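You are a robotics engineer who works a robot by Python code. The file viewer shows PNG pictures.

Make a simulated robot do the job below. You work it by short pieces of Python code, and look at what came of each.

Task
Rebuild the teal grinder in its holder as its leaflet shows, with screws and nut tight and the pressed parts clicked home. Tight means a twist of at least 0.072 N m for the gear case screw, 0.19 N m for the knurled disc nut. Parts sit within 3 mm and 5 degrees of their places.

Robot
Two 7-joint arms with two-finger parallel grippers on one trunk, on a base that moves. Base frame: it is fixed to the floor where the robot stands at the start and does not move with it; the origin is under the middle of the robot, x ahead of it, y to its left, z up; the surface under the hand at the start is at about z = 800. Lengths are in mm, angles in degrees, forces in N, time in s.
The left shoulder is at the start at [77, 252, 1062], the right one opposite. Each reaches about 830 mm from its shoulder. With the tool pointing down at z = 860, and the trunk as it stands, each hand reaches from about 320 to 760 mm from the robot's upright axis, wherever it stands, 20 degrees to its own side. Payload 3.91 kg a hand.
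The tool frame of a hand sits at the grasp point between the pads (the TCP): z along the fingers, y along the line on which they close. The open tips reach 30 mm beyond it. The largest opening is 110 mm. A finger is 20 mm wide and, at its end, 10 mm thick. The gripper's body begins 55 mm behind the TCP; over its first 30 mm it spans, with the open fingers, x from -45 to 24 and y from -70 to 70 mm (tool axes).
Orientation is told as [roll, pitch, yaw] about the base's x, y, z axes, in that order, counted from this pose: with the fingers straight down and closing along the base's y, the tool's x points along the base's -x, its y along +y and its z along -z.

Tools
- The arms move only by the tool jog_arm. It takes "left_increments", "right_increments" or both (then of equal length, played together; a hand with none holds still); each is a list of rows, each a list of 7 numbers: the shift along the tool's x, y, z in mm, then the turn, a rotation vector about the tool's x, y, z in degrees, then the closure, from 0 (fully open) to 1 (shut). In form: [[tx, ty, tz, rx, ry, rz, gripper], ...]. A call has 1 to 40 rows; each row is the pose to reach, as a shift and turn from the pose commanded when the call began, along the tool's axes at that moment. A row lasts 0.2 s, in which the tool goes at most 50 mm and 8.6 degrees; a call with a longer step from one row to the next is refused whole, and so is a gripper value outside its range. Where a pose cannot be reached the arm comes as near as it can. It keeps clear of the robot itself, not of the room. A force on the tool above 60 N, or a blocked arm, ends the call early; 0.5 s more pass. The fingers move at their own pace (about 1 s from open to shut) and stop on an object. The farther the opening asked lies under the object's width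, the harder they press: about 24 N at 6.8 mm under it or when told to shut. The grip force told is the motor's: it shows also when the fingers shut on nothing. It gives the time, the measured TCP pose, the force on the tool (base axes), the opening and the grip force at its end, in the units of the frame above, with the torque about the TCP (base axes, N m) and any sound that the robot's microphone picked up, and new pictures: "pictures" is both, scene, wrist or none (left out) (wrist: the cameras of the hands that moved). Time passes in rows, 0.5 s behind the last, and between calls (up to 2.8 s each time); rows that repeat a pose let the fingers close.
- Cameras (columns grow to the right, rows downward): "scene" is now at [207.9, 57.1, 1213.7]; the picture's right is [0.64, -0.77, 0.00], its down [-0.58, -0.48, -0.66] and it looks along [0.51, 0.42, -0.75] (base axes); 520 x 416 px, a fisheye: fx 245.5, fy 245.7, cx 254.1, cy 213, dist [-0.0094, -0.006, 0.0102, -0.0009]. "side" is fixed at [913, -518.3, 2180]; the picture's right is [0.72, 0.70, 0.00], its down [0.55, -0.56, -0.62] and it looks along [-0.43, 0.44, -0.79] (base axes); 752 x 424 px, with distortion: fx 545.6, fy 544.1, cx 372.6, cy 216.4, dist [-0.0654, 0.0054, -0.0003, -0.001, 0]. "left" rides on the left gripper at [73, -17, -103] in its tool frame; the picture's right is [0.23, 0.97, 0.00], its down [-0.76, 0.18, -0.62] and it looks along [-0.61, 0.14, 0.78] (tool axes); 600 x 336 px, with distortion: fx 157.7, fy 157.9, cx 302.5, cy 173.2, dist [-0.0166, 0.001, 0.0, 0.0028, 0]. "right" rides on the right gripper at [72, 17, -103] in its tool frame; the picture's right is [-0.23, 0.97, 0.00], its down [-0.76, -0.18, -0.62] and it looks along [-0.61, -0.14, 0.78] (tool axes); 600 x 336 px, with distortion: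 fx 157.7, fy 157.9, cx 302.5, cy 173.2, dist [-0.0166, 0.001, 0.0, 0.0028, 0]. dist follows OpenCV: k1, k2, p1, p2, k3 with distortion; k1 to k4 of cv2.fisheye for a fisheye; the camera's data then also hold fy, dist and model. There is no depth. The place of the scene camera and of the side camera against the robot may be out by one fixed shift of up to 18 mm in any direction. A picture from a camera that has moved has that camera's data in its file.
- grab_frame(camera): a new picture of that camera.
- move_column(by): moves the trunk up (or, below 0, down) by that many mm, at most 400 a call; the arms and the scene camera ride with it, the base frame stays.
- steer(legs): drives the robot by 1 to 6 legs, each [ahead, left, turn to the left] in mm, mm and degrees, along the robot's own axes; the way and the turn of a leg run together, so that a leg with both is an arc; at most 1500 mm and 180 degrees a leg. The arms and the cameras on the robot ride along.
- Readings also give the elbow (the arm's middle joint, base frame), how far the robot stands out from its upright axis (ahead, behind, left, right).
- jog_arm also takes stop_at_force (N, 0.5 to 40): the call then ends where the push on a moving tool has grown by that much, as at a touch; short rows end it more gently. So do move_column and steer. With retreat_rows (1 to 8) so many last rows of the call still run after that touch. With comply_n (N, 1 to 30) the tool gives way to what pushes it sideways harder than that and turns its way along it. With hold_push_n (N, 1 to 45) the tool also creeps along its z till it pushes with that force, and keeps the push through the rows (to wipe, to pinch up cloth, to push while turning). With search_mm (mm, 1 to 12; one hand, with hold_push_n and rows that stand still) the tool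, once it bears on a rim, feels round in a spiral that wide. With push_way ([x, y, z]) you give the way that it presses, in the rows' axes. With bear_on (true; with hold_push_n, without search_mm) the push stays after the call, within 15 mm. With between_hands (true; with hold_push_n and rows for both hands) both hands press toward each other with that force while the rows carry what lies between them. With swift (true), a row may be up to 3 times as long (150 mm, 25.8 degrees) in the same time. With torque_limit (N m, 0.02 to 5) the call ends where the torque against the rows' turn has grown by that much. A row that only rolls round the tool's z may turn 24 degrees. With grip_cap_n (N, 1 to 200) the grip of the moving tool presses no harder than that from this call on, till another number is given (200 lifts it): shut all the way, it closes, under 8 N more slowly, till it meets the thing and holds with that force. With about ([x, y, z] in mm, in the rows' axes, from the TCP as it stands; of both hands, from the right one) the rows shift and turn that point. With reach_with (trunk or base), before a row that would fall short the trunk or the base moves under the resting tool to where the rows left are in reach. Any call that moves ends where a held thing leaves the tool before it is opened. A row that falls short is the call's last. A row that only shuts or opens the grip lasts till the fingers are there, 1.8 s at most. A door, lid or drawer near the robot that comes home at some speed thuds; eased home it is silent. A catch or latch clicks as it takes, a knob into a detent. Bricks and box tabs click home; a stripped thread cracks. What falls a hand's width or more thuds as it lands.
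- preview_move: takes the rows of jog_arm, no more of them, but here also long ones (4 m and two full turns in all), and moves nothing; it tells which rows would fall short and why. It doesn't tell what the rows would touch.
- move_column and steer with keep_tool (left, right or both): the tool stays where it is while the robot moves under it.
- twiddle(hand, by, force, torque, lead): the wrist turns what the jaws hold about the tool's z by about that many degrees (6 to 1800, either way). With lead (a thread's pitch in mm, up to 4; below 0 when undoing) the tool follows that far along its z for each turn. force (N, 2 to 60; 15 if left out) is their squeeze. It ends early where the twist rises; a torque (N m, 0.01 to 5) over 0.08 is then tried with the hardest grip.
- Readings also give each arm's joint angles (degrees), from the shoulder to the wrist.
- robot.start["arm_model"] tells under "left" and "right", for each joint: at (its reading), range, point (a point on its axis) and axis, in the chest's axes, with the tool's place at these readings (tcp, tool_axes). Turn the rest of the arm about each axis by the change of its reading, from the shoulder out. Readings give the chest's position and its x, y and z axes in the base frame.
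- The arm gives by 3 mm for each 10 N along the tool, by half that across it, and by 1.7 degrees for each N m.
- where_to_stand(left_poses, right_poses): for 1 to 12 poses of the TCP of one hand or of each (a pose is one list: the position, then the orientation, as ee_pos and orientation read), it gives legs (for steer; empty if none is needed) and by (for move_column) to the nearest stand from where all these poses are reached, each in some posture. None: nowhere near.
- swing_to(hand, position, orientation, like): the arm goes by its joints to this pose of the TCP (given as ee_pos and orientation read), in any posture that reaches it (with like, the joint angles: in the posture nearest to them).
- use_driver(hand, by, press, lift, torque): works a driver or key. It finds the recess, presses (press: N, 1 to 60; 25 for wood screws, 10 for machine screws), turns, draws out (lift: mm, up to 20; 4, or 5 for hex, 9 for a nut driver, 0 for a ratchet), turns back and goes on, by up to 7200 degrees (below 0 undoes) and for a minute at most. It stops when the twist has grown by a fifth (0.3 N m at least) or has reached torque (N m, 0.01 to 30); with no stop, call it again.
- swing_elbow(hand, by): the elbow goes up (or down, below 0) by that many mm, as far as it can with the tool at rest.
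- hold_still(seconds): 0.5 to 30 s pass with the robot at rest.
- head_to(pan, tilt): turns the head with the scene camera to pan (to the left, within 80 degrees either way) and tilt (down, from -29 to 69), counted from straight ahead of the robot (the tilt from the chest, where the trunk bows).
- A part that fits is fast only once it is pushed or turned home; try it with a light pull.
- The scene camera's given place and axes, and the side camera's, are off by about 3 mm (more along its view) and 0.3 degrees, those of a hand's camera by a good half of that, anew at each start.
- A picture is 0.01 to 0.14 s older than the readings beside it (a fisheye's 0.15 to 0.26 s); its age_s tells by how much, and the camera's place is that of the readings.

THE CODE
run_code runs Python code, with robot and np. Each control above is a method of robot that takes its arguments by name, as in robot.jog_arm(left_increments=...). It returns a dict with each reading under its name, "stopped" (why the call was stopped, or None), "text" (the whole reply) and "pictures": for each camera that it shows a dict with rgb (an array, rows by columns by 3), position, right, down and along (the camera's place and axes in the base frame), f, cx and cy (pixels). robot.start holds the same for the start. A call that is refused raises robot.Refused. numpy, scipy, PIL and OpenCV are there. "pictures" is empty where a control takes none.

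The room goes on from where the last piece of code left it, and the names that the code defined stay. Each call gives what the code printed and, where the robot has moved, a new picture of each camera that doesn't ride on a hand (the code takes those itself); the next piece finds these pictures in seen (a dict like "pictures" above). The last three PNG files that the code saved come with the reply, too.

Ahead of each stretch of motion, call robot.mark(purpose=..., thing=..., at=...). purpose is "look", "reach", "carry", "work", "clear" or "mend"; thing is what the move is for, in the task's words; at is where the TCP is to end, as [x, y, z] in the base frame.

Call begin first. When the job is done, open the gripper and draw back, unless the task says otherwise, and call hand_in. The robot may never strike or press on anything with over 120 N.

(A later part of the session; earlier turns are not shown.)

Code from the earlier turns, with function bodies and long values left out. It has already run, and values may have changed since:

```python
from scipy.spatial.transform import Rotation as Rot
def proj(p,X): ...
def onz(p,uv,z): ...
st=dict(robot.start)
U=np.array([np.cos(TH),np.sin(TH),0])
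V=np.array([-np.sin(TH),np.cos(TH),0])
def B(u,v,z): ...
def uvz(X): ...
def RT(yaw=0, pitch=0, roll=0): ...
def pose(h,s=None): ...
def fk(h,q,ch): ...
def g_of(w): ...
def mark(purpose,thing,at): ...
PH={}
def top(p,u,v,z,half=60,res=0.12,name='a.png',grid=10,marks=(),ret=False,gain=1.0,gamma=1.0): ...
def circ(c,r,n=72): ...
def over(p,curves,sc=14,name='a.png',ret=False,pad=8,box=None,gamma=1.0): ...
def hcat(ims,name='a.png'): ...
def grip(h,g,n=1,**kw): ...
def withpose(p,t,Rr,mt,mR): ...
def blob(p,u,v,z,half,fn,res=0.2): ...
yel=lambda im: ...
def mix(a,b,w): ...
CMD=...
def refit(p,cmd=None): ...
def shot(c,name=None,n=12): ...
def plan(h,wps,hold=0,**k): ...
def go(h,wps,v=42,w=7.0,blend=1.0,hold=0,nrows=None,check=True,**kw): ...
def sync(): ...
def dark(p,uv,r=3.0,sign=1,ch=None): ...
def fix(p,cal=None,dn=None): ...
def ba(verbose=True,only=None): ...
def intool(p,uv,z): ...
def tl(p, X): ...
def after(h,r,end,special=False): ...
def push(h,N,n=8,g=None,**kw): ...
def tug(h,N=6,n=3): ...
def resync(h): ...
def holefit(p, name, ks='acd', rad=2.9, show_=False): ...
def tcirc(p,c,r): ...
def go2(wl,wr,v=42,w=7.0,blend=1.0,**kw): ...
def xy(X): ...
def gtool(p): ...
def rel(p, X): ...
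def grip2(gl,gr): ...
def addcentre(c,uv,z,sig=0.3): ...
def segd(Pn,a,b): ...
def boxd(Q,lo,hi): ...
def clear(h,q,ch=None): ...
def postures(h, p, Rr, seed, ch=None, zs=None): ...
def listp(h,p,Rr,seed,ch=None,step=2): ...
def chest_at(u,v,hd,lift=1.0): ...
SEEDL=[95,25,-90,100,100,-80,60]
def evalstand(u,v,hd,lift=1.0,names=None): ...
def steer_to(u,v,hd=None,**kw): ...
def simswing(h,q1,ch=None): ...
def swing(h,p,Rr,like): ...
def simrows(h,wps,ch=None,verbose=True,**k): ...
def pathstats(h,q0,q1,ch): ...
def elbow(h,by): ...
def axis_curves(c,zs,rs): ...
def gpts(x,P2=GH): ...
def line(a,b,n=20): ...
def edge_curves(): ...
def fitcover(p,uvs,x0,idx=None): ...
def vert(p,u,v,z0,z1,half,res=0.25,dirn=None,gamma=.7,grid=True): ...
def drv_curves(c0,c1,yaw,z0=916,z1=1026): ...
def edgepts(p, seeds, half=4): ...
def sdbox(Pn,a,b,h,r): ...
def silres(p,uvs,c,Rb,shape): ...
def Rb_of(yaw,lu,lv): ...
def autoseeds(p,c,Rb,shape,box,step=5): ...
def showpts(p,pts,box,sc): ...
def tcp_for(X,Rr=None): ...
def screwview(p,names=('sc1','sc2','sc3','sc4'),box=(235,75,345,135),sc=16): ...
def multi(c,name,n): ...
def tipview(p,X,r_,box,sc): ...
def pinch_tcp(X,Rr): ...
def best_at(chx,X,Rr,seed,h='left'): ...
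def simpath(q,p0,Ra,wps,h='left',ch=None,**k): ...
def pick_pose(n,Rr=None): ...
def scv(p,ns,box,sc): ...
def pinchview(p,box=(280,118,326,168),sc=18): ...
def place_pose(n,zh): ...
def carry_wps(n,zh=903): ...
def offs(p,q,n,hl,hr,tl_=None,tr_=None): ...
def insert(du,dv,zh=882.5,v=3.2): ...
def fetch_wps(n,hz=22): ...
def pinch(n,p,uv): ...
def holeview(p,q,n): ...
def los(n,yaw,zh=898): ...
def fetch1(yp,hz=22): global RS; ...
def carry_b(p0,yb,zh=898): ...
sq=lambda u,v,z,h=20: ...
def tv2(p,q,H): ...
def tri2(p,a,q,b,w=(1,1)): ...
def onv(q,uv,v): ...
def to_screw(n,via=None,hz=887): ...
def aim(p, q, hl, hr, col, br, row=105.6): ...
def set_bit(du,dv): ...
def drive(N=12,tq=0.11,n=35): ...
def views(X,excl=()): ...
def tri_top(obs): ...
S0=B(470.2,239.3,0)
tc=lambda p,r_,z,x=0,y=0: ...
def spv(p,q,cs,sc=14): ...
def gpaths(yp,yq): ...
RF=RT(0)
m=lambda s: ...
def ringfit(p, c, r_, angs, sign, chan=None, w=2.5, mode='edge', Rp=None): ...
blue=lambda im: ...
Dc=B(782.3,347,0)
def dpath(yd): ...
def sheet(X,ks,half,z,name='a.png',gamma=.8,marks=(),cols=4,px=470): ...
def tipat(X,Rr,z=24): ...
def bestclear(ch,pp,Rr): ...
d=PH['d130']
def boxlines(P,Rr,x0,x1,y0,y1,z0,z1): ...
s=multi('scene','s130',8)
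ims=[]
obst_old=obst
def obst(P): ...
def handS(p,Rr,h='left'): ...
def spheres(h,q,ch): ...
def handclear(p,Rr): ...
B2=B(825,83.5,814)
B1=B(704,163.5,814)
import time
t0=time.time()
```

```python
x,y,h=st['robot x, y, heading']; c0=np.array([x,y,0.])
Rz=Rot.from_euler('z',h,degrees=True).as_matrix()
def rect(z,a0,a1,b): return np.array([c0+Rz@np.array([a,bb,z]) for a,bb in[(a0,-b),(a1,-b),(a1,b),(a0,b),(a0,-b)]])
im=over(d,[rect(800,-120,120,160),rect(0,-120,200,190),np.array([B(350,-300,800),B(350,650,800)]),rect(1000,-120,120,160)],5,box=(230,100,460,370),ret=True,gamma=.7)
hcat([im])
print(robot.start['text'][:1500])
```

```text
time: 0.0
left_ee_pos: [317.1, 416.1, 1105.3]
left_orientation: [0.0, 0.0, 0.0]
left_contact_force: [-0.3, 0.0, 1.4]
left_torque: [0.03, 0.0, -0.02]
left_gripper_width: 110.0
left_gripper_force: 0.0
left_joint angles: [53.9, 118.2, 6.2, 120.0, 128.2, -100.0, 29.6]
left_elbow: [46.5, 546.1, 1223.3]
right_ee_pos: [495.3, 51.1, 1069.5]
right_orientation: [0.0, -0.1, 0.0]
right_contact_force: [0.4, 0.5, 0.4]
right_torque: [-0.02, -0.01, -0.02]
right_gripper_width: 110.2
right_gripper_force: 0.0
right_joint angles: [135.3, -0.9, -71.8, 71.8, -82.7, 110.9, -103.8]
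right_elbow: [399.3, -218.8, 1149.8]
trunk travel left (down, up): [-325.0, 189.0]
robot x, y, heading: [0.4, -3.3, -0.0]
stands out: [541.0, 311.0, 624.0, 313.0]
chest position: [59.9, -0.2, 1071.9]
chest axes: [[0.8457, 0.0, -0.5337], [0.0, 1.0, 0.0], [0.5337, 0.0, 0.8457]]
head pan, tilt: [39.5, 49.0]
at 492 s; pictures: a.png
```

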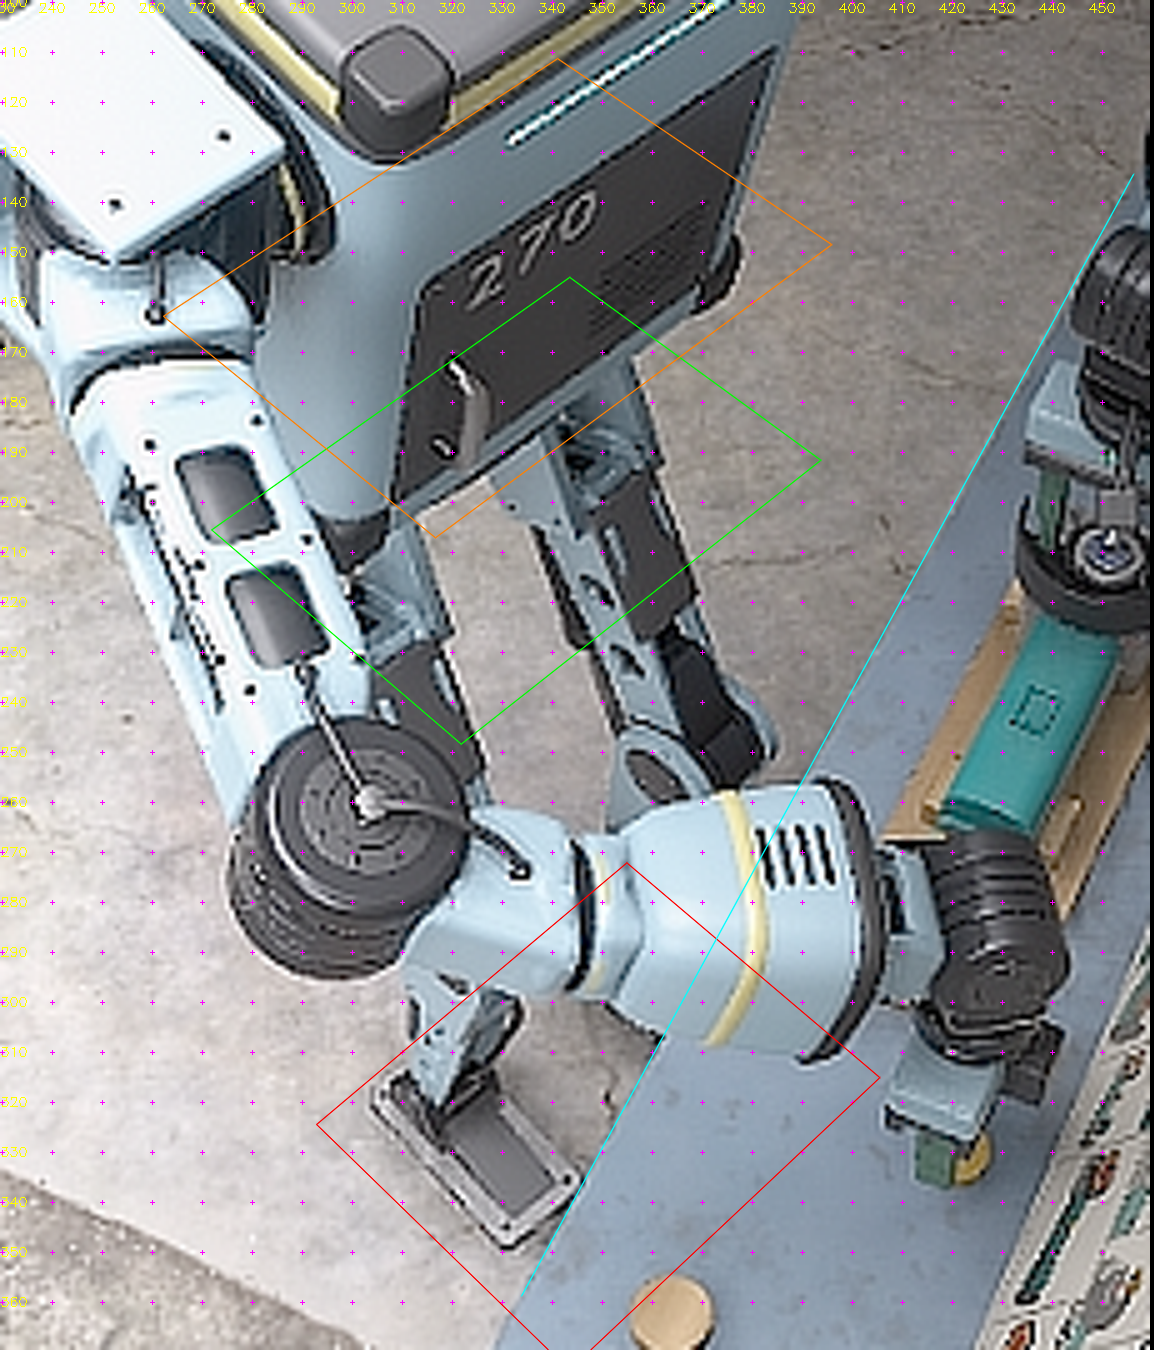

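```python
TG={'disc':(Dc+[0,0,830],RT(-60)),'case':(S0+[0,0,985],RT(-60)),'nut':(B(459,441.6,835),RT(-90)),'nutup':(B(470,350,915),RT(-90)),'b1':(tipat(B1,RT(-87,-15)),RT(-87,-15)),'bay':(B(470,20,890),RT(-90,-15)),'sld':(B(496,345,835),RT(-90)),'cap':(B(804,607,840),RT(8))}
for s_ in[(130,170,-19),(150,170,-19),(150,120,-19),(150,70,-19),(160,120,-10),(170,170,-10),(130,120,-25),(160,230,-19),(170,60,-10)]:
    ch=chest_at(*s_); print(s_,uvz(fk('left',SEEDL,ch)[2][1]).round(0),{k:bestclear(ch,*v) for k,v in TG.items()})
```

```text
(130, 170, -19) [ 238.  403. 1233.] {'disc': (34, 'wall', 1157, 1217, 59), 'case': (99, 'oran', 1059, 1407, 137), 'nut': (47, 'bloc', 985, 1214, 134), 'nutup': (49, 'blue', 997, 1271, 141), 'b1': (40, 'bloc', 977, 1242, 76), 'bay': (107, 'leaf', 927, 1334, 105), 'sld': (15, 'bloc', 924, 1237, 127), 'cap': (16, 'wall', 1079, 1169, 29)}
(150, 170, -19) [ 258.  403. 1233.] {'disc': (34, 'wall', 1144, 1226, 66), 'case': (99, 'oran', 1059, 1412, 140), 'nut': (47, 'bloc', 1004, 1211, 136), 'nutup': None, 'b1': (40, 'bloc', 964, 1249, 81), 'bay': (107, 'leaf', 923, 1344, 107), 'sld': (15, 'bloc', 927, 1232, 130), 'cap': (16, 'wall', 1041, 1197, 43)}
(150, 120, -19) [ 258.  353. 1233.] {'disc': (34, 'wall', 1149, 1228, 67), 'case': None, 'nut': (47, 'bloc', 1207, 1300, 134), 'nutup': None, 'b1': (40, 'bloc', 950, 1252, 86), 'bay': (107, 'leaf', 912, 1342, 116), 'sld': (15, 'bloc', 926, 1224, 132), 'cap': (16, 'wall', 1080, 1168, 28)}
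(150, 70, -19) [ 258.  303. 1233.] {'disc': (34, 'wall', 1169, 1227, 66), 'case': None, 'nut': (47, 'bloc', 1189, 1322, 131), 'nutup': None, 'b1': (40, 'bloc', 939, 1251, 89), 'bay': (107, 'leaf', 909, 1329, 124), 'sld': (15, 'bloc', 976, 1218, 131), 'cap': None}
(160, 120, -10) [ 231.  367. 1233.] {'disc': (34, 'wall', 1170, 1214, 56), 'case': (99, 'oran', 1059, 1410, 139), 'nut': (47, 'bloc', 970, 1218, 131), 'nutup': (49, 'blue', 997, 1272, 140), 'b1': (40, 'bloc', 967, 1243, 77), 'bay': (107, 'leaf', 919, 1351, 110), 'sld': (15, 'bloc', 924, 1239, 127), 'cap': None}
(170, 170, -10) [ 241.  417. 1233.] {'disc': (34, 'wall', 1153, 1218, 59), 'case': (99, 'oran', 1065, 1445, 136), 'nut': (47, 'bloc', 932, 1216, 134), 'nutup': (49, 'blue', 997, 1301, 141), 'b1': (40, 'bloc', 979, 1244, 75), 'bay': (107, 'leaf', 931, 1333, 102), 'sld': (15, 'bloc', 924, 1245, 127), 'cap': (16, 'wall', 1062, 1181, 35)}
(130, 120, -25) [ 262.  340. 1233.] {'disc': (34, 'wall', 1156, 1229, 68), 'case': None, 'nut': (47, 'bloc', 1198, 1314, 134), 'nutup': None, 'b1': (40, 'bloc', 941, 1250, 88), 'bay': (107, 'leaf', 910, 1332, 119), 'sld': (15, 'bloc', 962, 1218, 132), 'cap': (16, 'wall', 1087, 1164, 25)}
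(160, 230, -19) [ 268.  463. 1233.] {'disc': (34, 'wall', 1121, 1226, 66), 'case': (99, 'oran', 1065, 1445, 133), 'nut': (47, 'bloc', 936, 1210, 138), 'nutup': (49, 'blue', 1004, 1306, 142), 'b1': (40, 'bloc', 1147, 1244, 76), 'bay': (107, 'leaf', 941, 1331, 96), 'sld': (15, 'bloc', 925, 1058, 129), 'cap': (16, 'wall', 1007, 1219, 57)}
(170, 60, -10) [ 241.  307. 1233.] {'disc': (34, 'wall', 1175, 1217, 60), 'case': None, 'nut': (47, 'bloc', 1208, 1307, 129), 'nutup': (49, 'blue', 998, 1239, 142), 'b1': (40, 'bloc', 948, 1251, 84), 'bay': (107, 'leaf', 911, 1345, 121), 'sld': (15, 'bloc', 924, 1228, 128), 'cap': None}
at 492 s; pictures: none, as the robot has not moved
```

```python
p0,Rc=CMD['left']; q=PH['r124']
fx=onz(q,proj(q,B(527.8,-127.3,807))[0],808.5); d=xy(fx-tl(q,[0,0,50])[0]); print(uvz(fx),uvz(d))
pr,Rr=CMD['right']; a=xy(pr+d)
wl=[(xy(p0)+[0,0,955],Rc,g_of(62)),(xy(p0)+B(0,10,985),RT(-262),g_of(62)),(B(460,330,985),RT(-220),g_of(70)),(B(452,405,965),RT(-180),g_of(80))]
wr=[(a+[0,0,846],RF,g_of(48)),(a+[0,0,832.8],RF,g_of(46))]
print(simpath(st['left_joint angles'],p0,Rc,wl))
mark('reach','flange',a+[0,0,832.8])
r=go2(wl,wr)
q=shot('right','r131',4); p=shot('left','l131',5)
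hcat([over(q,[tc(q,19,24.3),tc(q,5.3,22)],14,box=(272,120,334,182),ret=True,gamma=.9),top(p,470,225,905,half=65,res=0.15,ret=True,gamma=.7,marks=[(470.2,239.3,5)])])
```

```text
[ 527.1 -127.1  808.5] [ 1.3 -0.1  0. ]
(array([  97.6472017 ,   80.70319272, -101.31042821,  141.15119833,
         75.4155111 ,  -79.83942741,  -99.00219851]), (41, 'blue', 'cam', (np.float64(452.0), np.float64(405.0), np.float64(965.0))), np.float64(0.3), 1216)
t=495.8 stopped=None left: uvz=[452.6 404.9 961.3] rpy(bench)=[ 1.0e-01 -2.0e-01 -1.8e+02] F=[ 0.2 -0.5 -0.3] T=[0.0, 0.0, 0.02] w=79.5 gf=0.0 q=[94.5, 80.6, -98.7, 140.8, 74.9, -79.8, -99.2] elbow=[ 376.2  697.8 1213. ]
   | left joints allow a turn about the tool's z of: [70.0, -270.0]
   | right joints allow a turn about the tool's z of: [350.0, -20.0]
    err [ 0.6 -0.1 -3.7] 16 rows
t=495.8 stopped=None right: uvz=[ 527.6 -127.1  833.8] rpy(bench)=[ 0.2 -0.2  0.2] F=[-0.  -0.4  0.8] T=[-0.01, -0.01, -0.02] w=45.7 gf=0.1 q=[85.7, 25.0, -97.7, 74.3, -102.4, 70.7, -146.8] elbow=[ 268.6 -261.8 1128.9]
   | left joints allow a turn about the tool's z of: [70.0, -270.0]
   | right joints allow a turn about the tool's z of: [350.0, -20.0]
    err [0.4 0.1 1. ] 16 rows
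at 496 s; pictures: scene, side, a.png
```

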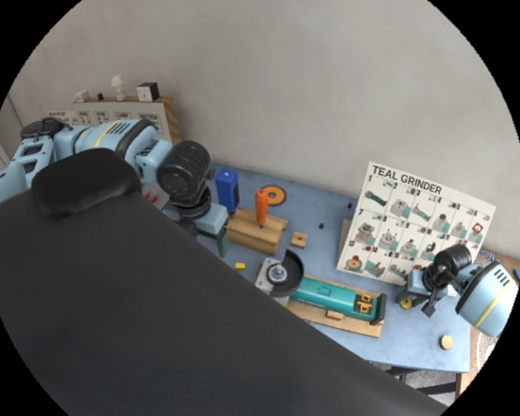

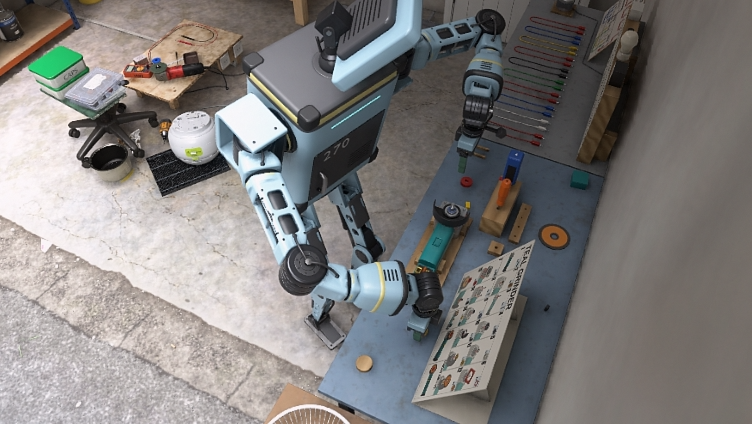

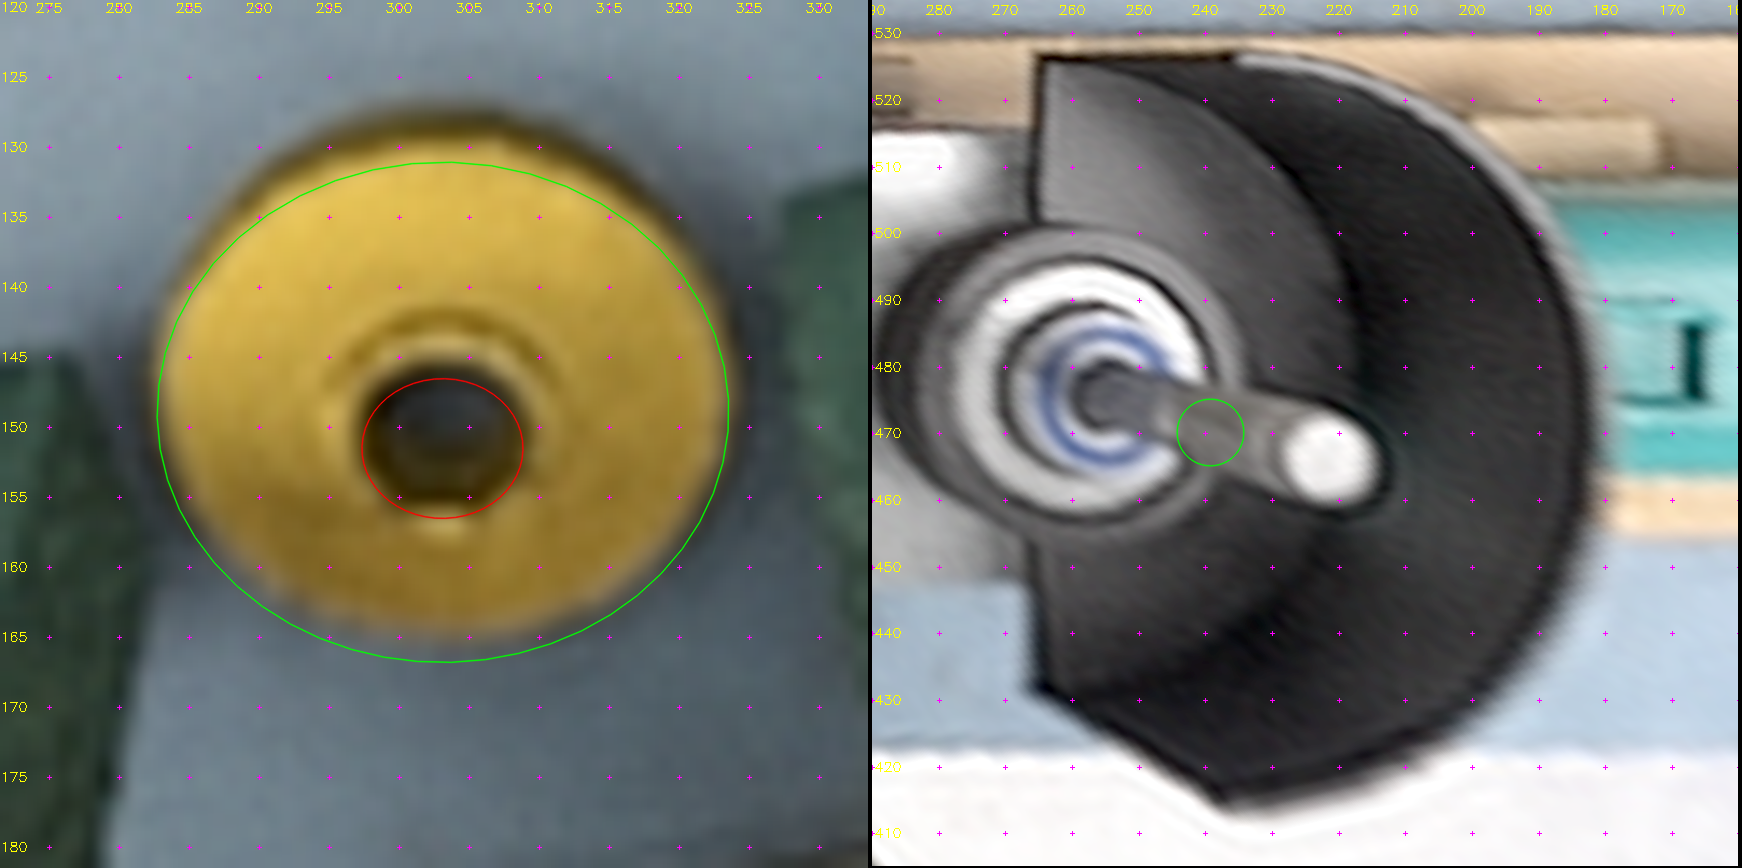

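```python
pr,Rr=CMD['right']
r=go('right',[(pr+B(-0.8,0,-0.6),Rr,1.0)],v=2,hold=3)
q=shot('right','r132',3)
pr,Rr=CMD['right']
wr=[(pr+[0,0,30],Rr,1.0),(B(505,-95,925),Rr,1.0),(B(470,60,975),Rr,1.0),(S0+[0,0,975],Rr,1.0),(S0+[0,0,957],Rr,1.0)]
mark('carry','flange',S0+[0,0,935])
r=go('right',wr)
q=shot('right','r133',6); p=shot('left','l133',6)
def spv2(q,p,cs):
    uv=proj(p,S0+[0,0,918])[0].astype(int); sp=[circ(S0+[0,0,919.5],5),circ(S0+[0,0,890.5],10.2)]
    return [over(q,cs+sp,14,box=(272,108,334,172),ret=True,gamma=.8),over(p,cs+sp,11,box=(uv[0]-42,uv[1]-40,uv[0]+46,uv[1]+42),ret=True,gamma=.8)]
hcat(spv2(q,p,[tc(q,19,24.3),tc(q,5.3,22)]))
```

```text
t=497.8 stopped=None right: uvz=[ 527.4 -127.7  833.7] rpy(bench)=[ 0.2 -0.2  0.2] F=[-0.4 -0.4  0.5] T=[-0.01, 0.02, -0.04] w=36.9 gf=23.8 q=[85.7, 25.2, -97.8, 74.5, -102.4, 70.7, -146.8] elbow=[ 272.5 -265.5 1130.8]
   | right joints allow a turn about the tool's z of: [350.0, -20.0]
    err [ 0.9 -0.5  1.2] [ 0.18 -0.09  0.14] 7 rows
t=501.0 stopped=None right: uvz=[468.2 240.5 959.1] rpy(bench)=[ 0.2 -0.2  0.2] F=[-0.1 -1.  -1. ] T=[0.03, 0.02, 0.0] w=36.9 gf=23.7 q=[93.5, -15.4, -94.4, 77.1, -99.6, 86.0, -106.1] elbow=[ 354.4  -46.9 1171.9]
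   | right joints allow a turn about the tool's z of: [280.0, -60.0]
    err [-2.   1.2  2.1] [ 0.12 -0.06  0.1 ] 14 rows
at 501 s; pictures: scene, side, a.png
```

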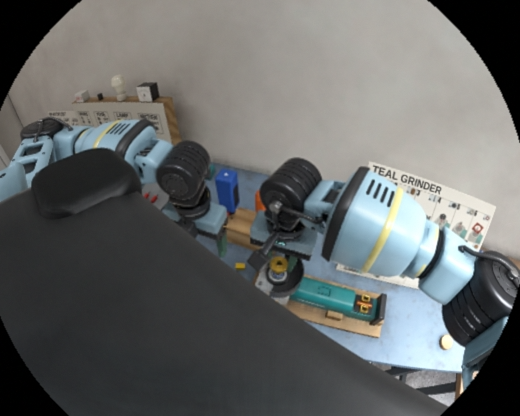

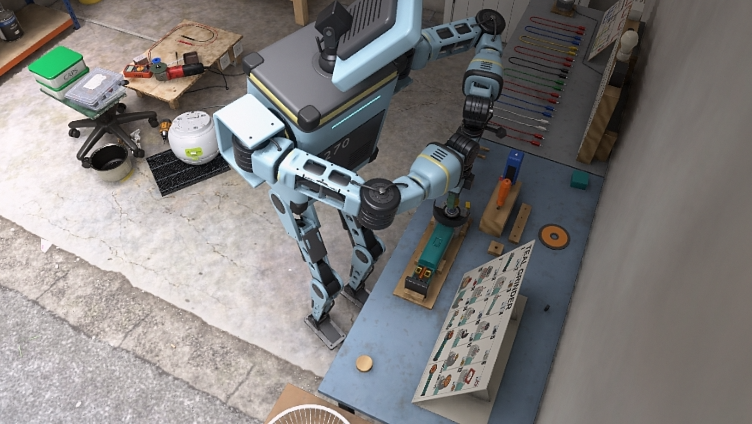

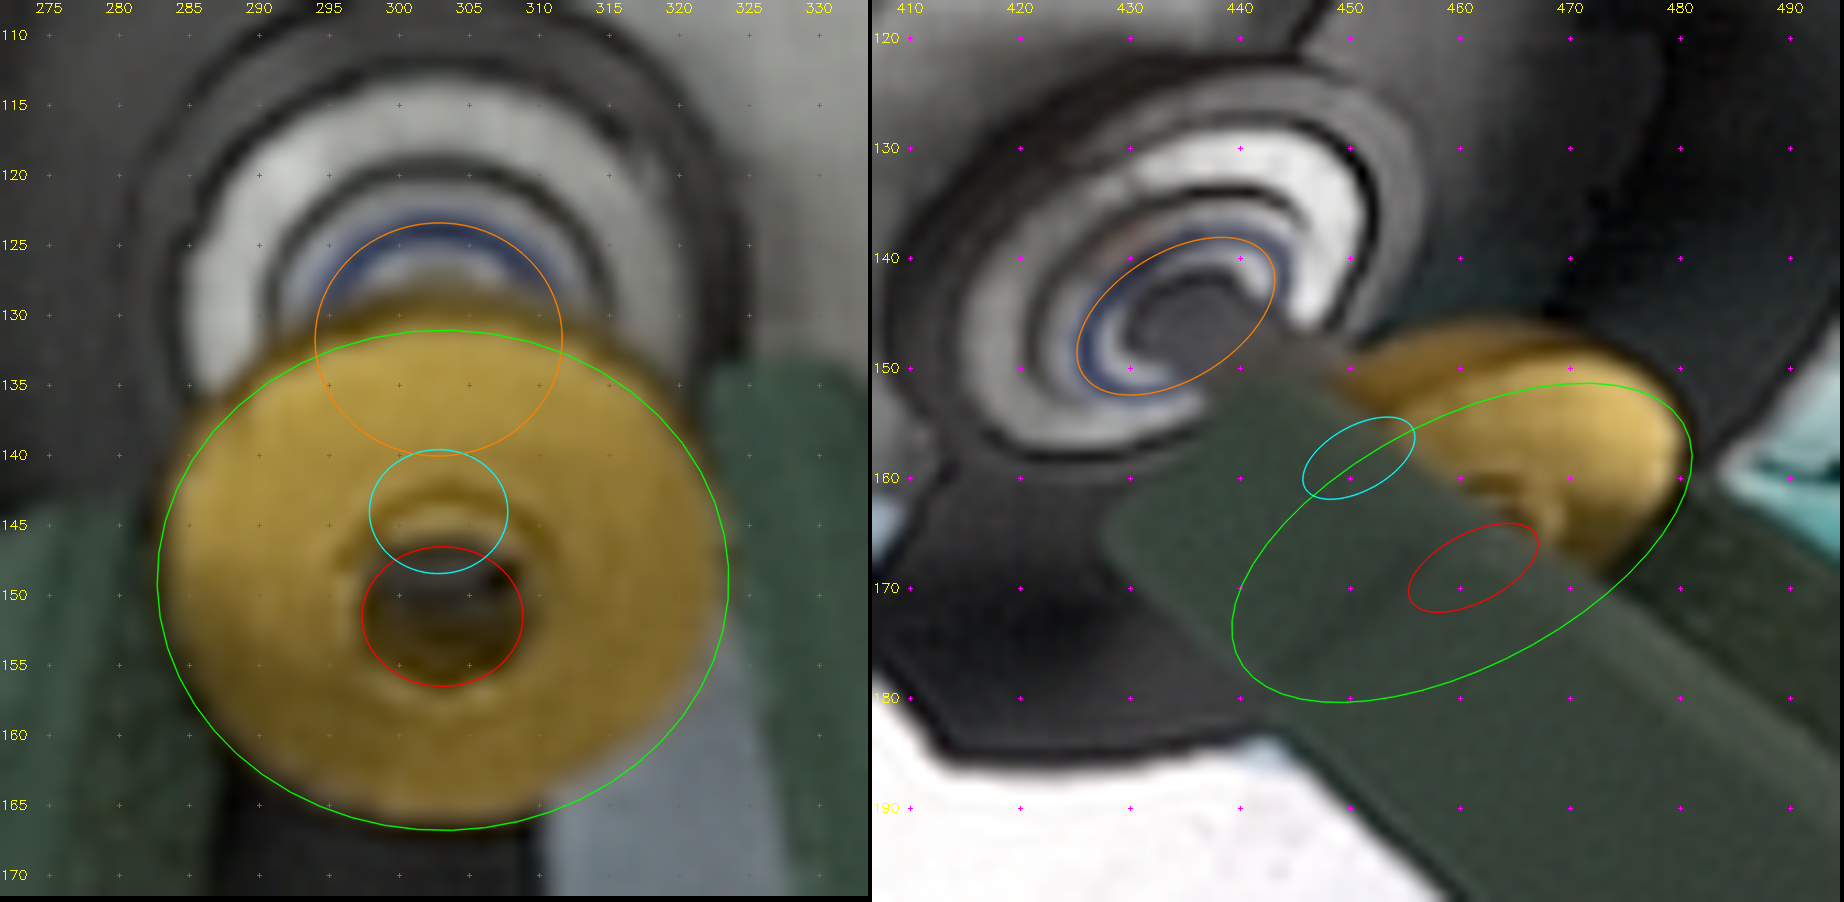

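```python
yel=lambda im: im[...,0]-im[...,2]
zt=tl(q,[0,0,24.3])[0]; print('reading',uvz(zt))
Xf=ringfit(q,zt,19,list(range(-40,45,5))+list(range(60,125,8))+list(range(-120,-55,8)),-1,chan=yel,w=2.5)
Xh=ringfit(q,tl(q,[0,0,22])[0],5.3,range(0,360,15),1,w=1.6)
Xb=ringfit(q,S0+[0,0,890.5],10.2,range(125,240,5),1,chan=blue,mode='peak')
Xb3=ringfit(q,S0+[0,0,887],21.6,range(90,275,5),-1,w=1.8)
print('left camera')
Xb2=ringfit(p,S0+[0,0,890.5],10.2,range(-30,190,8),1,chan=blue,mode='peak')
Xf2=ringfit(p,zt+B(2,0,0),19,range(-95,5,4),-1,chan=yel,w=3.5)
hcat([top(p,472,239,zt[2],half=28,res=0.07,ret=True,gamma=.8,marks=[(*uvz(Xf2)[:2],18.8)])])
```

```text
reading [468.9 239.9 934.2]
centre [468.2 240.1 934.2] r 18.51 n 35 rms 0.31
centre [468.6 240.1 936.5] r 5.71 n 24 rms 0.16
centre [472.7 238.7 890.5] r 12.06 n 23 rms 0.14
centre [470.5 239.2 887. ] r 20.68 n 37 rms 0.05
left camera
centre [470.5 238.4 890.5] r 10.08 n 28 rms 0.35
centre [470.  241.9 934.2] r 18.67 n 25 rms 0.25
at 501 s; pictures: a.png
```

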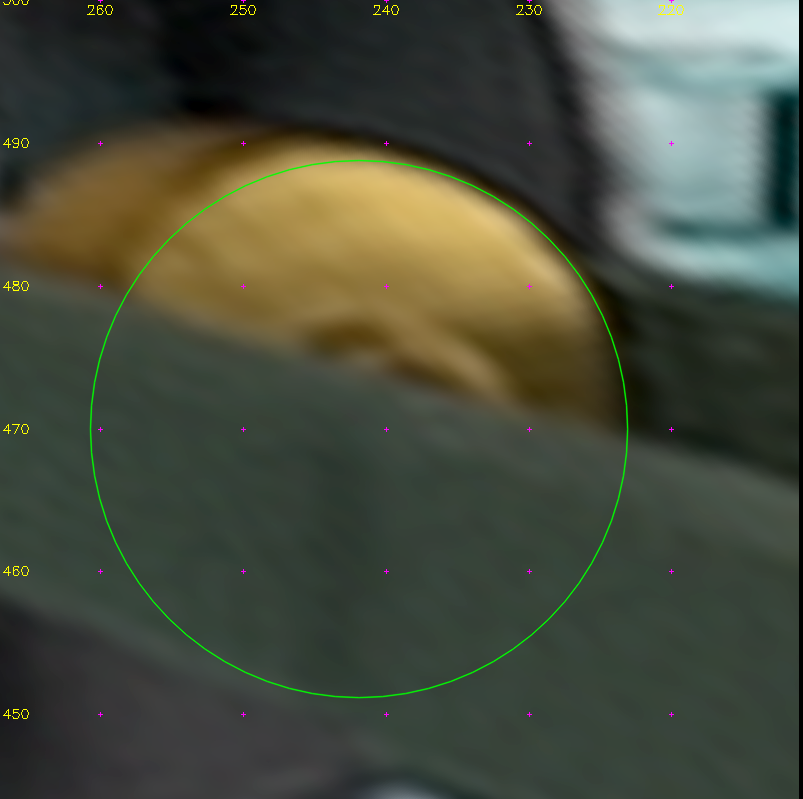

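```python
pr,Rr=CMD['right']; a=pr+B(1.3,-0.9,0)
r=go('right',[(a-[0,0,1],Rr,1.0),(xy(a)+[0,0,922],Rr,1.0)],v=2.0,stop_at_force=3.5,blend=0)
q=shot('right','r134',4); p=shot('left','l134',4)
print('flange top',uvz(tl(q,[0,0,24.3])[0]))
hcat(spv2(q,p,[tc(q,19,24.3),tc(q,5.3,22)]))
```

```text
t=505.6 stopped=stopped in row 21 (right hand): the force on the tool changed by as much as was asked; the commanded pose now lies on the row's line, as far along as the tool got right: uvz=[472.1 238.2 925.4] rpy(bench)=[ 0.2 -0.2  0.2] F=[-0.1  0.1  0. ] T=[-0.03, -0.04, 0.02] w=36.9 gf=24.4 q=[90.7, -15.7, -97.2, 74.8, -101.6, 83.1, -107.4] elbow=[ 354.8  -44.9 1157. ]
   | right joints allow a turn about the tool's z of: [260.0, -60.0]
   | stopped in row 21 (right hand): the force on the tool changed by as much as was asked; the commanded pose now lies on the row's line, as far along as the tool got
    err [ 1.2 -0.6  3.4] [ 0.09 -0.04  0.07] 21 rows
flange top [471.6 238.2 901.3]
at 506 s; pictures: scene, side, a.png
```

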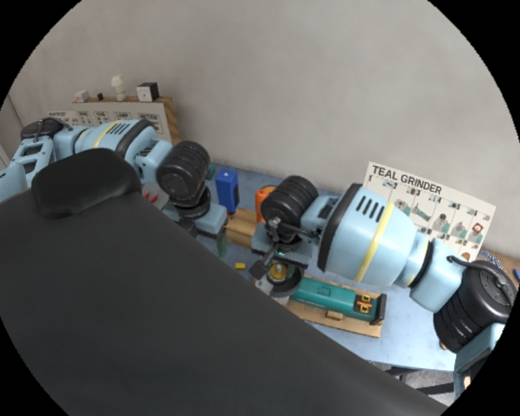

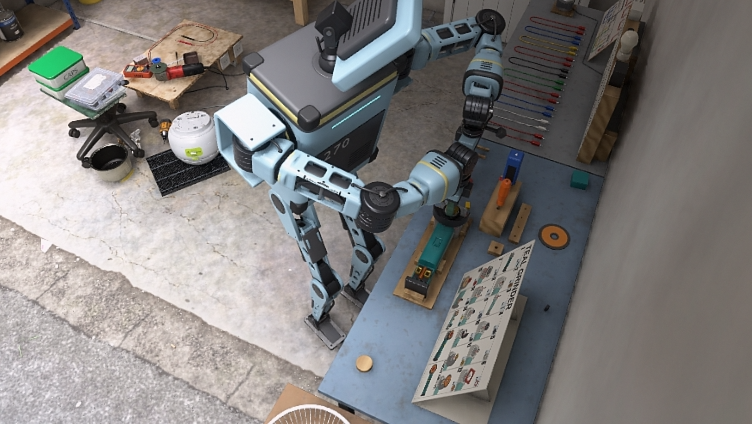

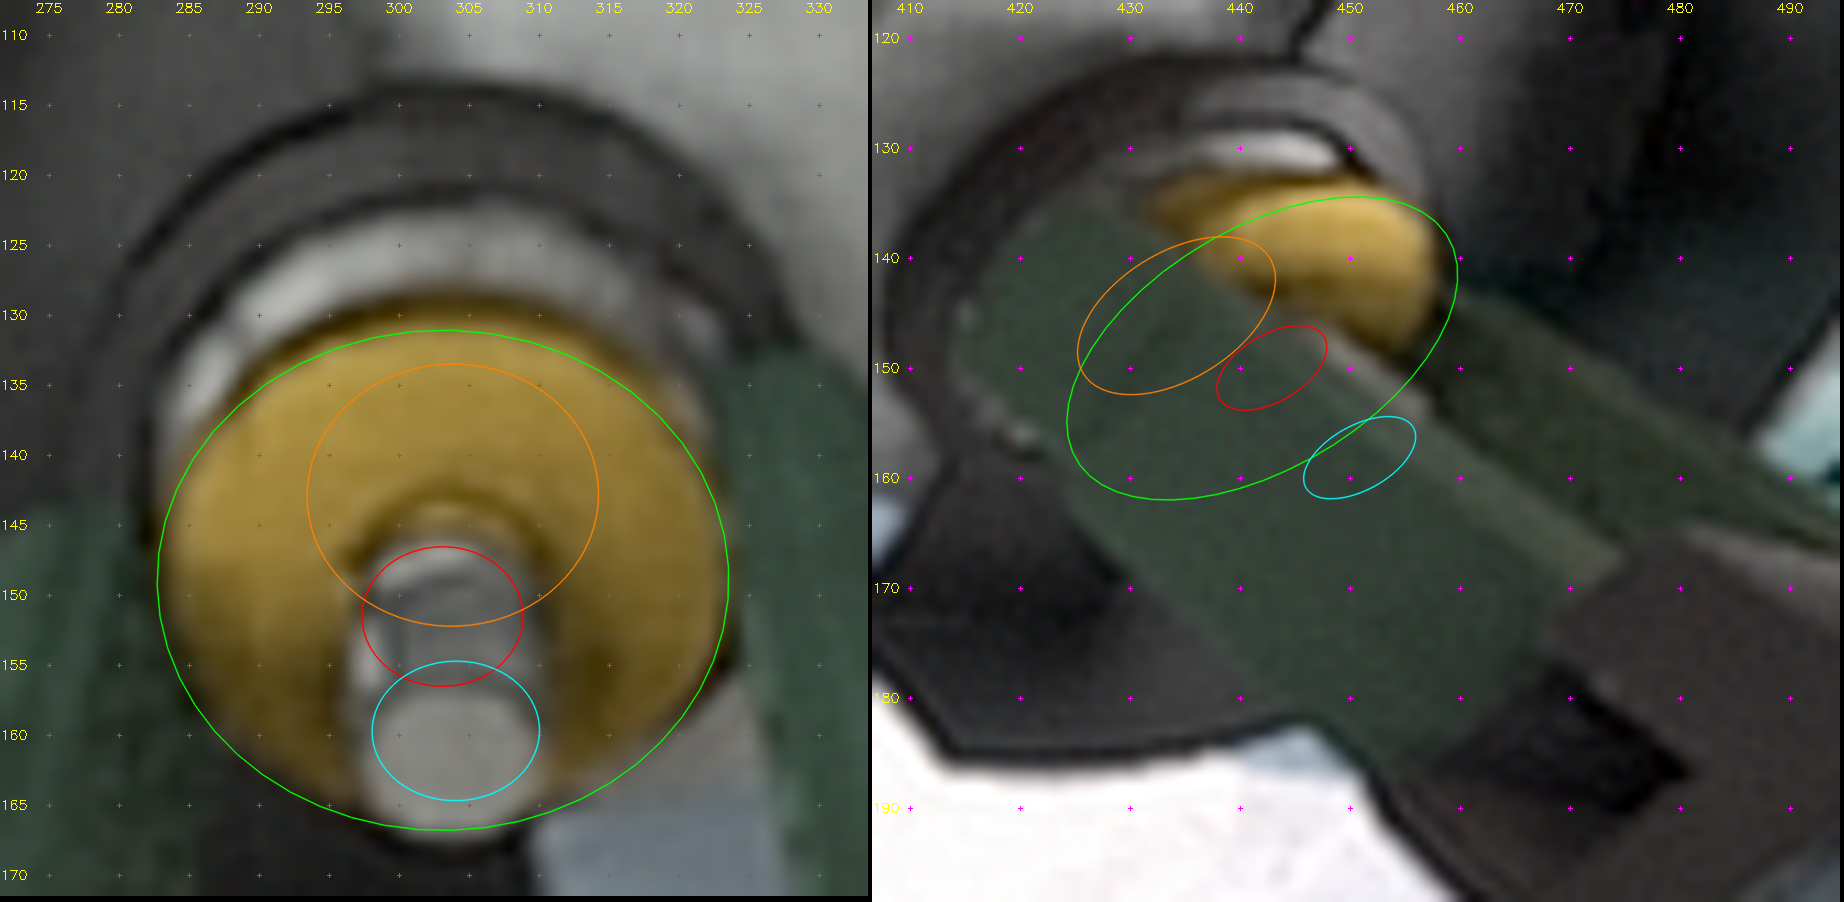

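```python
mark('work','flange',CMD['right'][0])
r=push('right',10,n=4)
mark('clear','flange',B(360,10,963))
pr,Rr=CMD['right']; pm=pose('right')[0]
r=go('right',[(pm,Rr,1.0)],v=5)
grip('right',g_of(48))
pr,Rr=CMD['right']
wr=[(xy(pr)+[0,0,960],Rr,g_of(48)),(xy(pr)+B(-3,-10,990),Rr,g_of(44)),(B(420,110,985),RT(5),g_of(36)),(B(358,8,963),RT(10),g_of(32))]
p0,Rc=CMD['left']
wl=[(B(456,400,1030),RT(-170),g_of(90)),(B(490,375,1078),RT(-150),g_of(100))]
print(simpath(st['left_joint angles'],p0,Rc,wl)); print([tuple(uvz(x[0]).round(0)) for x in plan('right',wr)[1][:4]])
r=go2(wl,wr)
p=shot('left','l135',4); q=shot('right','r135',5)
hcat([top(p,470,235,899,half=40,res=0.1,ret=True,gamma=.8,marks=[(470.2,239.3,19),(470.2,239.3,7.5)]),top(q,470,235,899,half=40,res=0.1,ret=True,gamma=.8,marks=[(470.2,239.3,19),(470.2,239.3,7.5)])])
```

```text
t=506.6 stopped=None right: uvz=[472.1 238.2 925.4] rpy(bench)=[ 0.2 -0.2  0.2] F=[-1.2 -1.2 10.8] T=[-0.04, 0.0, 0.03] w=36.9 gf=23.9 q=[90.7, -15.7, -97.2, 74.6, -101.7, 83.0, -107.5] elbow=[ 348.5  -42.7 1156.2]
   | right joints allow a turn about the tool's z of: [260.0, -60.0]
t=507.1 stopped=None right: uvz=[472.1 238.2 925.4] rpy(bench)=[ 0.2 -0.2  0.2] F=[ 0.3  0.1 -0.4] T=[-0.01, 0.0, -0.02] w=36.9 gf=23.5 q=[90.8, -15.7, -97.2, 74.8, -101.6, 83.1, -107.4] elbow=[ 352.9  -44.5 1155.6]
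   | right joints allow a turn about the tool's z of: [260.0, -60.0]
    err [0. 0. 0.] [-0.  0. -0.] 2 rows
t=507.7 stopped=None right: uvz=[472.1 238.1 925.6] rpy(bench)=[ 0.2 -0.2  0.2] F=[-1.4 -0.4  0. ] T=[0.0, 0.03, 0.02] w=47.8 gf=0.0 q=[90.7, -15.7, -97.2, 74.8, -101.6, 83.1, -107.4] elbow=[ 352.9  -44.5 1155.6]
   | right joints allow a turn about the tool's z of: [260.0, -60.0]
(array([108.32167335,  73.58698336, -87.08335517, 134.69724491,
        95.82432032, -94.13212153, -69.51212727]), (45, 'blue', 'cam', (np.float64(453.0), np.float64(404.0), np.float64(971.0))), np.float64(0.2), 1242)
[(np.float64(472.0), np.float64(238.0), np.float64(935.0)), (np.float64(471.0), np.float64(235.0), np.float64(964.0)), (np.float64(463.0), np.float64(215.0), np.float64(987.0)), (np.float64(449.0), np.float64(180.0), np.float64(988.0))]
t=510.3 stopped=None left: uvz=[ 488.8  374.3 1078.5] rpy(bench)=[ 0.000e+00  1.000e-01 -1.503e+02] F=[-0.3  0.6  0.1] T=[0.02, -0.03, -0.01] w=99.8 gf=0.1 q=[106.4, 73.5, -84.6, 135.0, 95.8, -94.9, -69.4] elbow=[ 412.9  673.4 1237.9]
   | left joints allow a turn about the tool's z of: [100.0, -240.0]
   | right joints allow a turn about the tool's z of: [290.0, -60.0]
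    err [-1.2 -0.7  0.5] 10 rows
t=510.3 stopped=None right: uvz=[356.3   7.1 964.4] rpy(bench)=[0.  0.1 9.9] F=[ 0.1 -0.   0.3] T=[0.06, 0.0, -0.02] w=32.7 gf=0.0 q=[95.7, 29.4, -96.9, 125.9, -102.3, 85.5, -111.6] elbow=[ 265.4 -287.5 1185.5]
   | left joints allow a turn about the tool's z of: [100.0, -240.0]
   | right joints allow a turn about the tool's z of: [290.0, -60.0]
    err [-1.7 -0.9  1.4] 10 rows
at 510 s; pictures: scene, side, a.png
```

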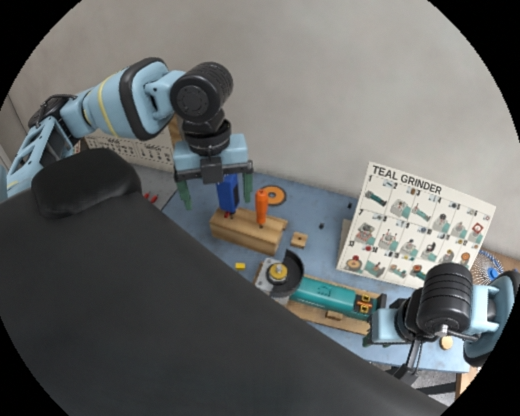

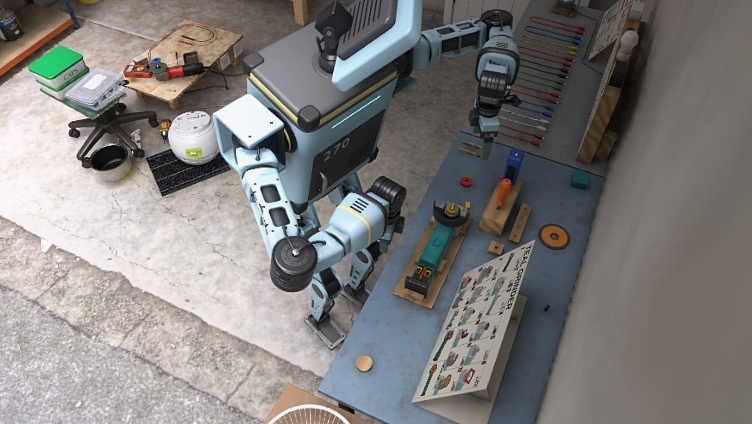

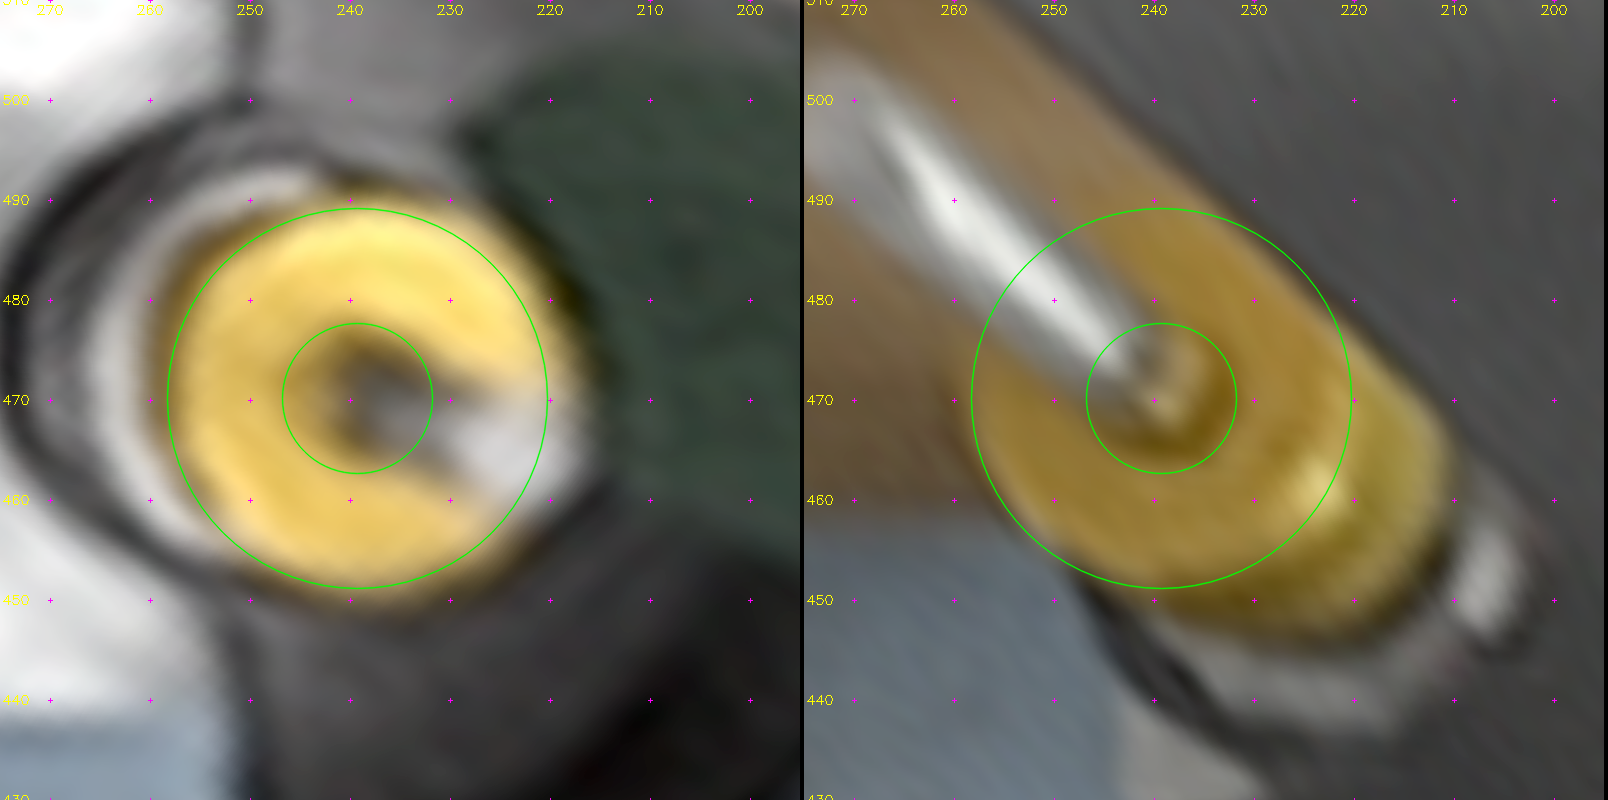

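```python
DT=Dc+B(0,12.5,0); RDk=RT(-90)
mark('reach','disc',DT+[0,0,830])
r=steer_to(155,235)
p0,Rc=CMD['left']
wl=[(B(660,395,1078),RT(-115),0.),(B(760,368,1030),RT(-93),0.),(DT+[0,0,940],RDk,0.),(DT+[0,0,862],RDk,0.)]
s=simpath(st['left_joint angles'],p0,Rc,wl+[(DT+[0,0,830],RDk,0.)]); print(np.round(s[0]),s[1:],clear('left',s[0]))
rl,_=plan('left',wl+[(DT+[0,0,830],RDk,0.)]); t=robot.preview_move(left_increments=rl); print(t['text'][:400])
```

```text
leg [46.7 63.1  0. ] now [149.  232.6   0. ] -19.2 None
t=511.9 stopped=None left: uvz=[ 554.4  419.8 1078.2] rpy(bench)=[ 0.000e+00  1.000e-01 -1.503e+02] F=[-0.6 -0.4  0.4] T=[-0.02, 0.0, -0.01] w=99.8 gf=0.0 q=[106.3, 73.5, -84.7, 134.9, 95.7, -94.9, -69.5] elbow=[ 477.3  715.7 1239.3]
t=511.9 stopped=None right: uvz=[421.4  50.7 963.9] rpy(bench)=[-0.1  0.1  9.9] F=[0.4 0.2 0.8] T=[0.02, 0.03, -0.01] w=32.7 gf=0.1 q=[95.7, 29.3, -96.9, 125.8, -102.3, 85.5, -111.5] elbow=[ 333.6 -241.1 1185. ]
[ 84.  38. -93.  64.  82. -69. -43.] ((15, 'blue', 'fore', (np.float64(782.0), np.float64(360.0), np.float64(830.0))), np.float64(0.2), 1133) [(15, 'blue', 'fore'), (36, 'wall', 'body')]
every row is in reach
at 512 s; pictures: scene, side
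```

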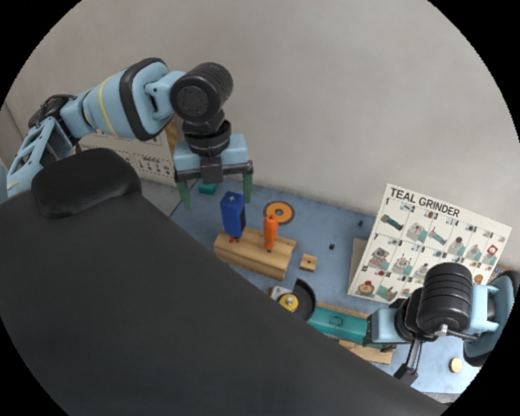

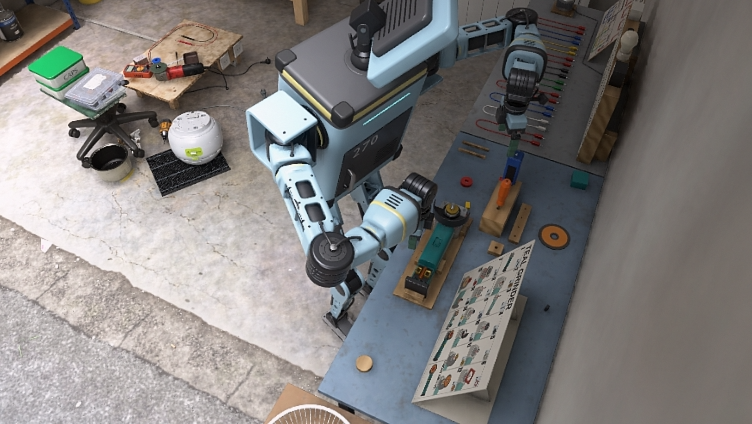

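```python
r=go('left',wl)
print(clear('left',st['left_joint angles']), simpath(st['left_joint angles'],*CMD['left'],[(DT+[0,0,830],RDk,0.)])[1:])
p=shot('left','l136',4)
Xd=ringfit(p,Dc+[0,0,803.3],40.5,range(0,360,10),-1,chan=yel,w=4)
print('hand',uvz(tl(p,[0,0,58])[0]))
hcat([top(p,782,350,803.3,half=70,res=0.15,ret=True,gamma=.8,marks=[(*uvz(Xd)[:2],49),(*uvz(Xd)[:2],8)])])
```

```text
t=515.5 stopped=None left: uvz=[780.2 359.  862.6] rpy(bench)=[  0.    0.  -90.2] F=[0.3 0.3 0. ] T=[-0.02, 0.0, 0.02] w=107.3 gf=0.0 q=[86.7, 40.0, -92.9, 68.1, 82.7, -72.3, -41.4] elbow=[ 563.4  556.7 1150.9]
   | left joints allow a turn about the tool's z of: [130.0, -210.0]
    err [-2.1 -0.5  0.6] [ 0.   0.  -0.2] 15 rows
[(32, 'blue', 'fore'), (36, 'wall', 'body')] ((15, 'blue', 'fore', (np.float64(782.0), np.float64(360.0), np.float64(830.0))), np.float64(0.0), 1133)
centre [782.5 347.3 803.3] r 40.38 n 36 rms 0.1
hand [780.9 359.  804.3]
at 516 s; pictures: scene, side, a.png
```

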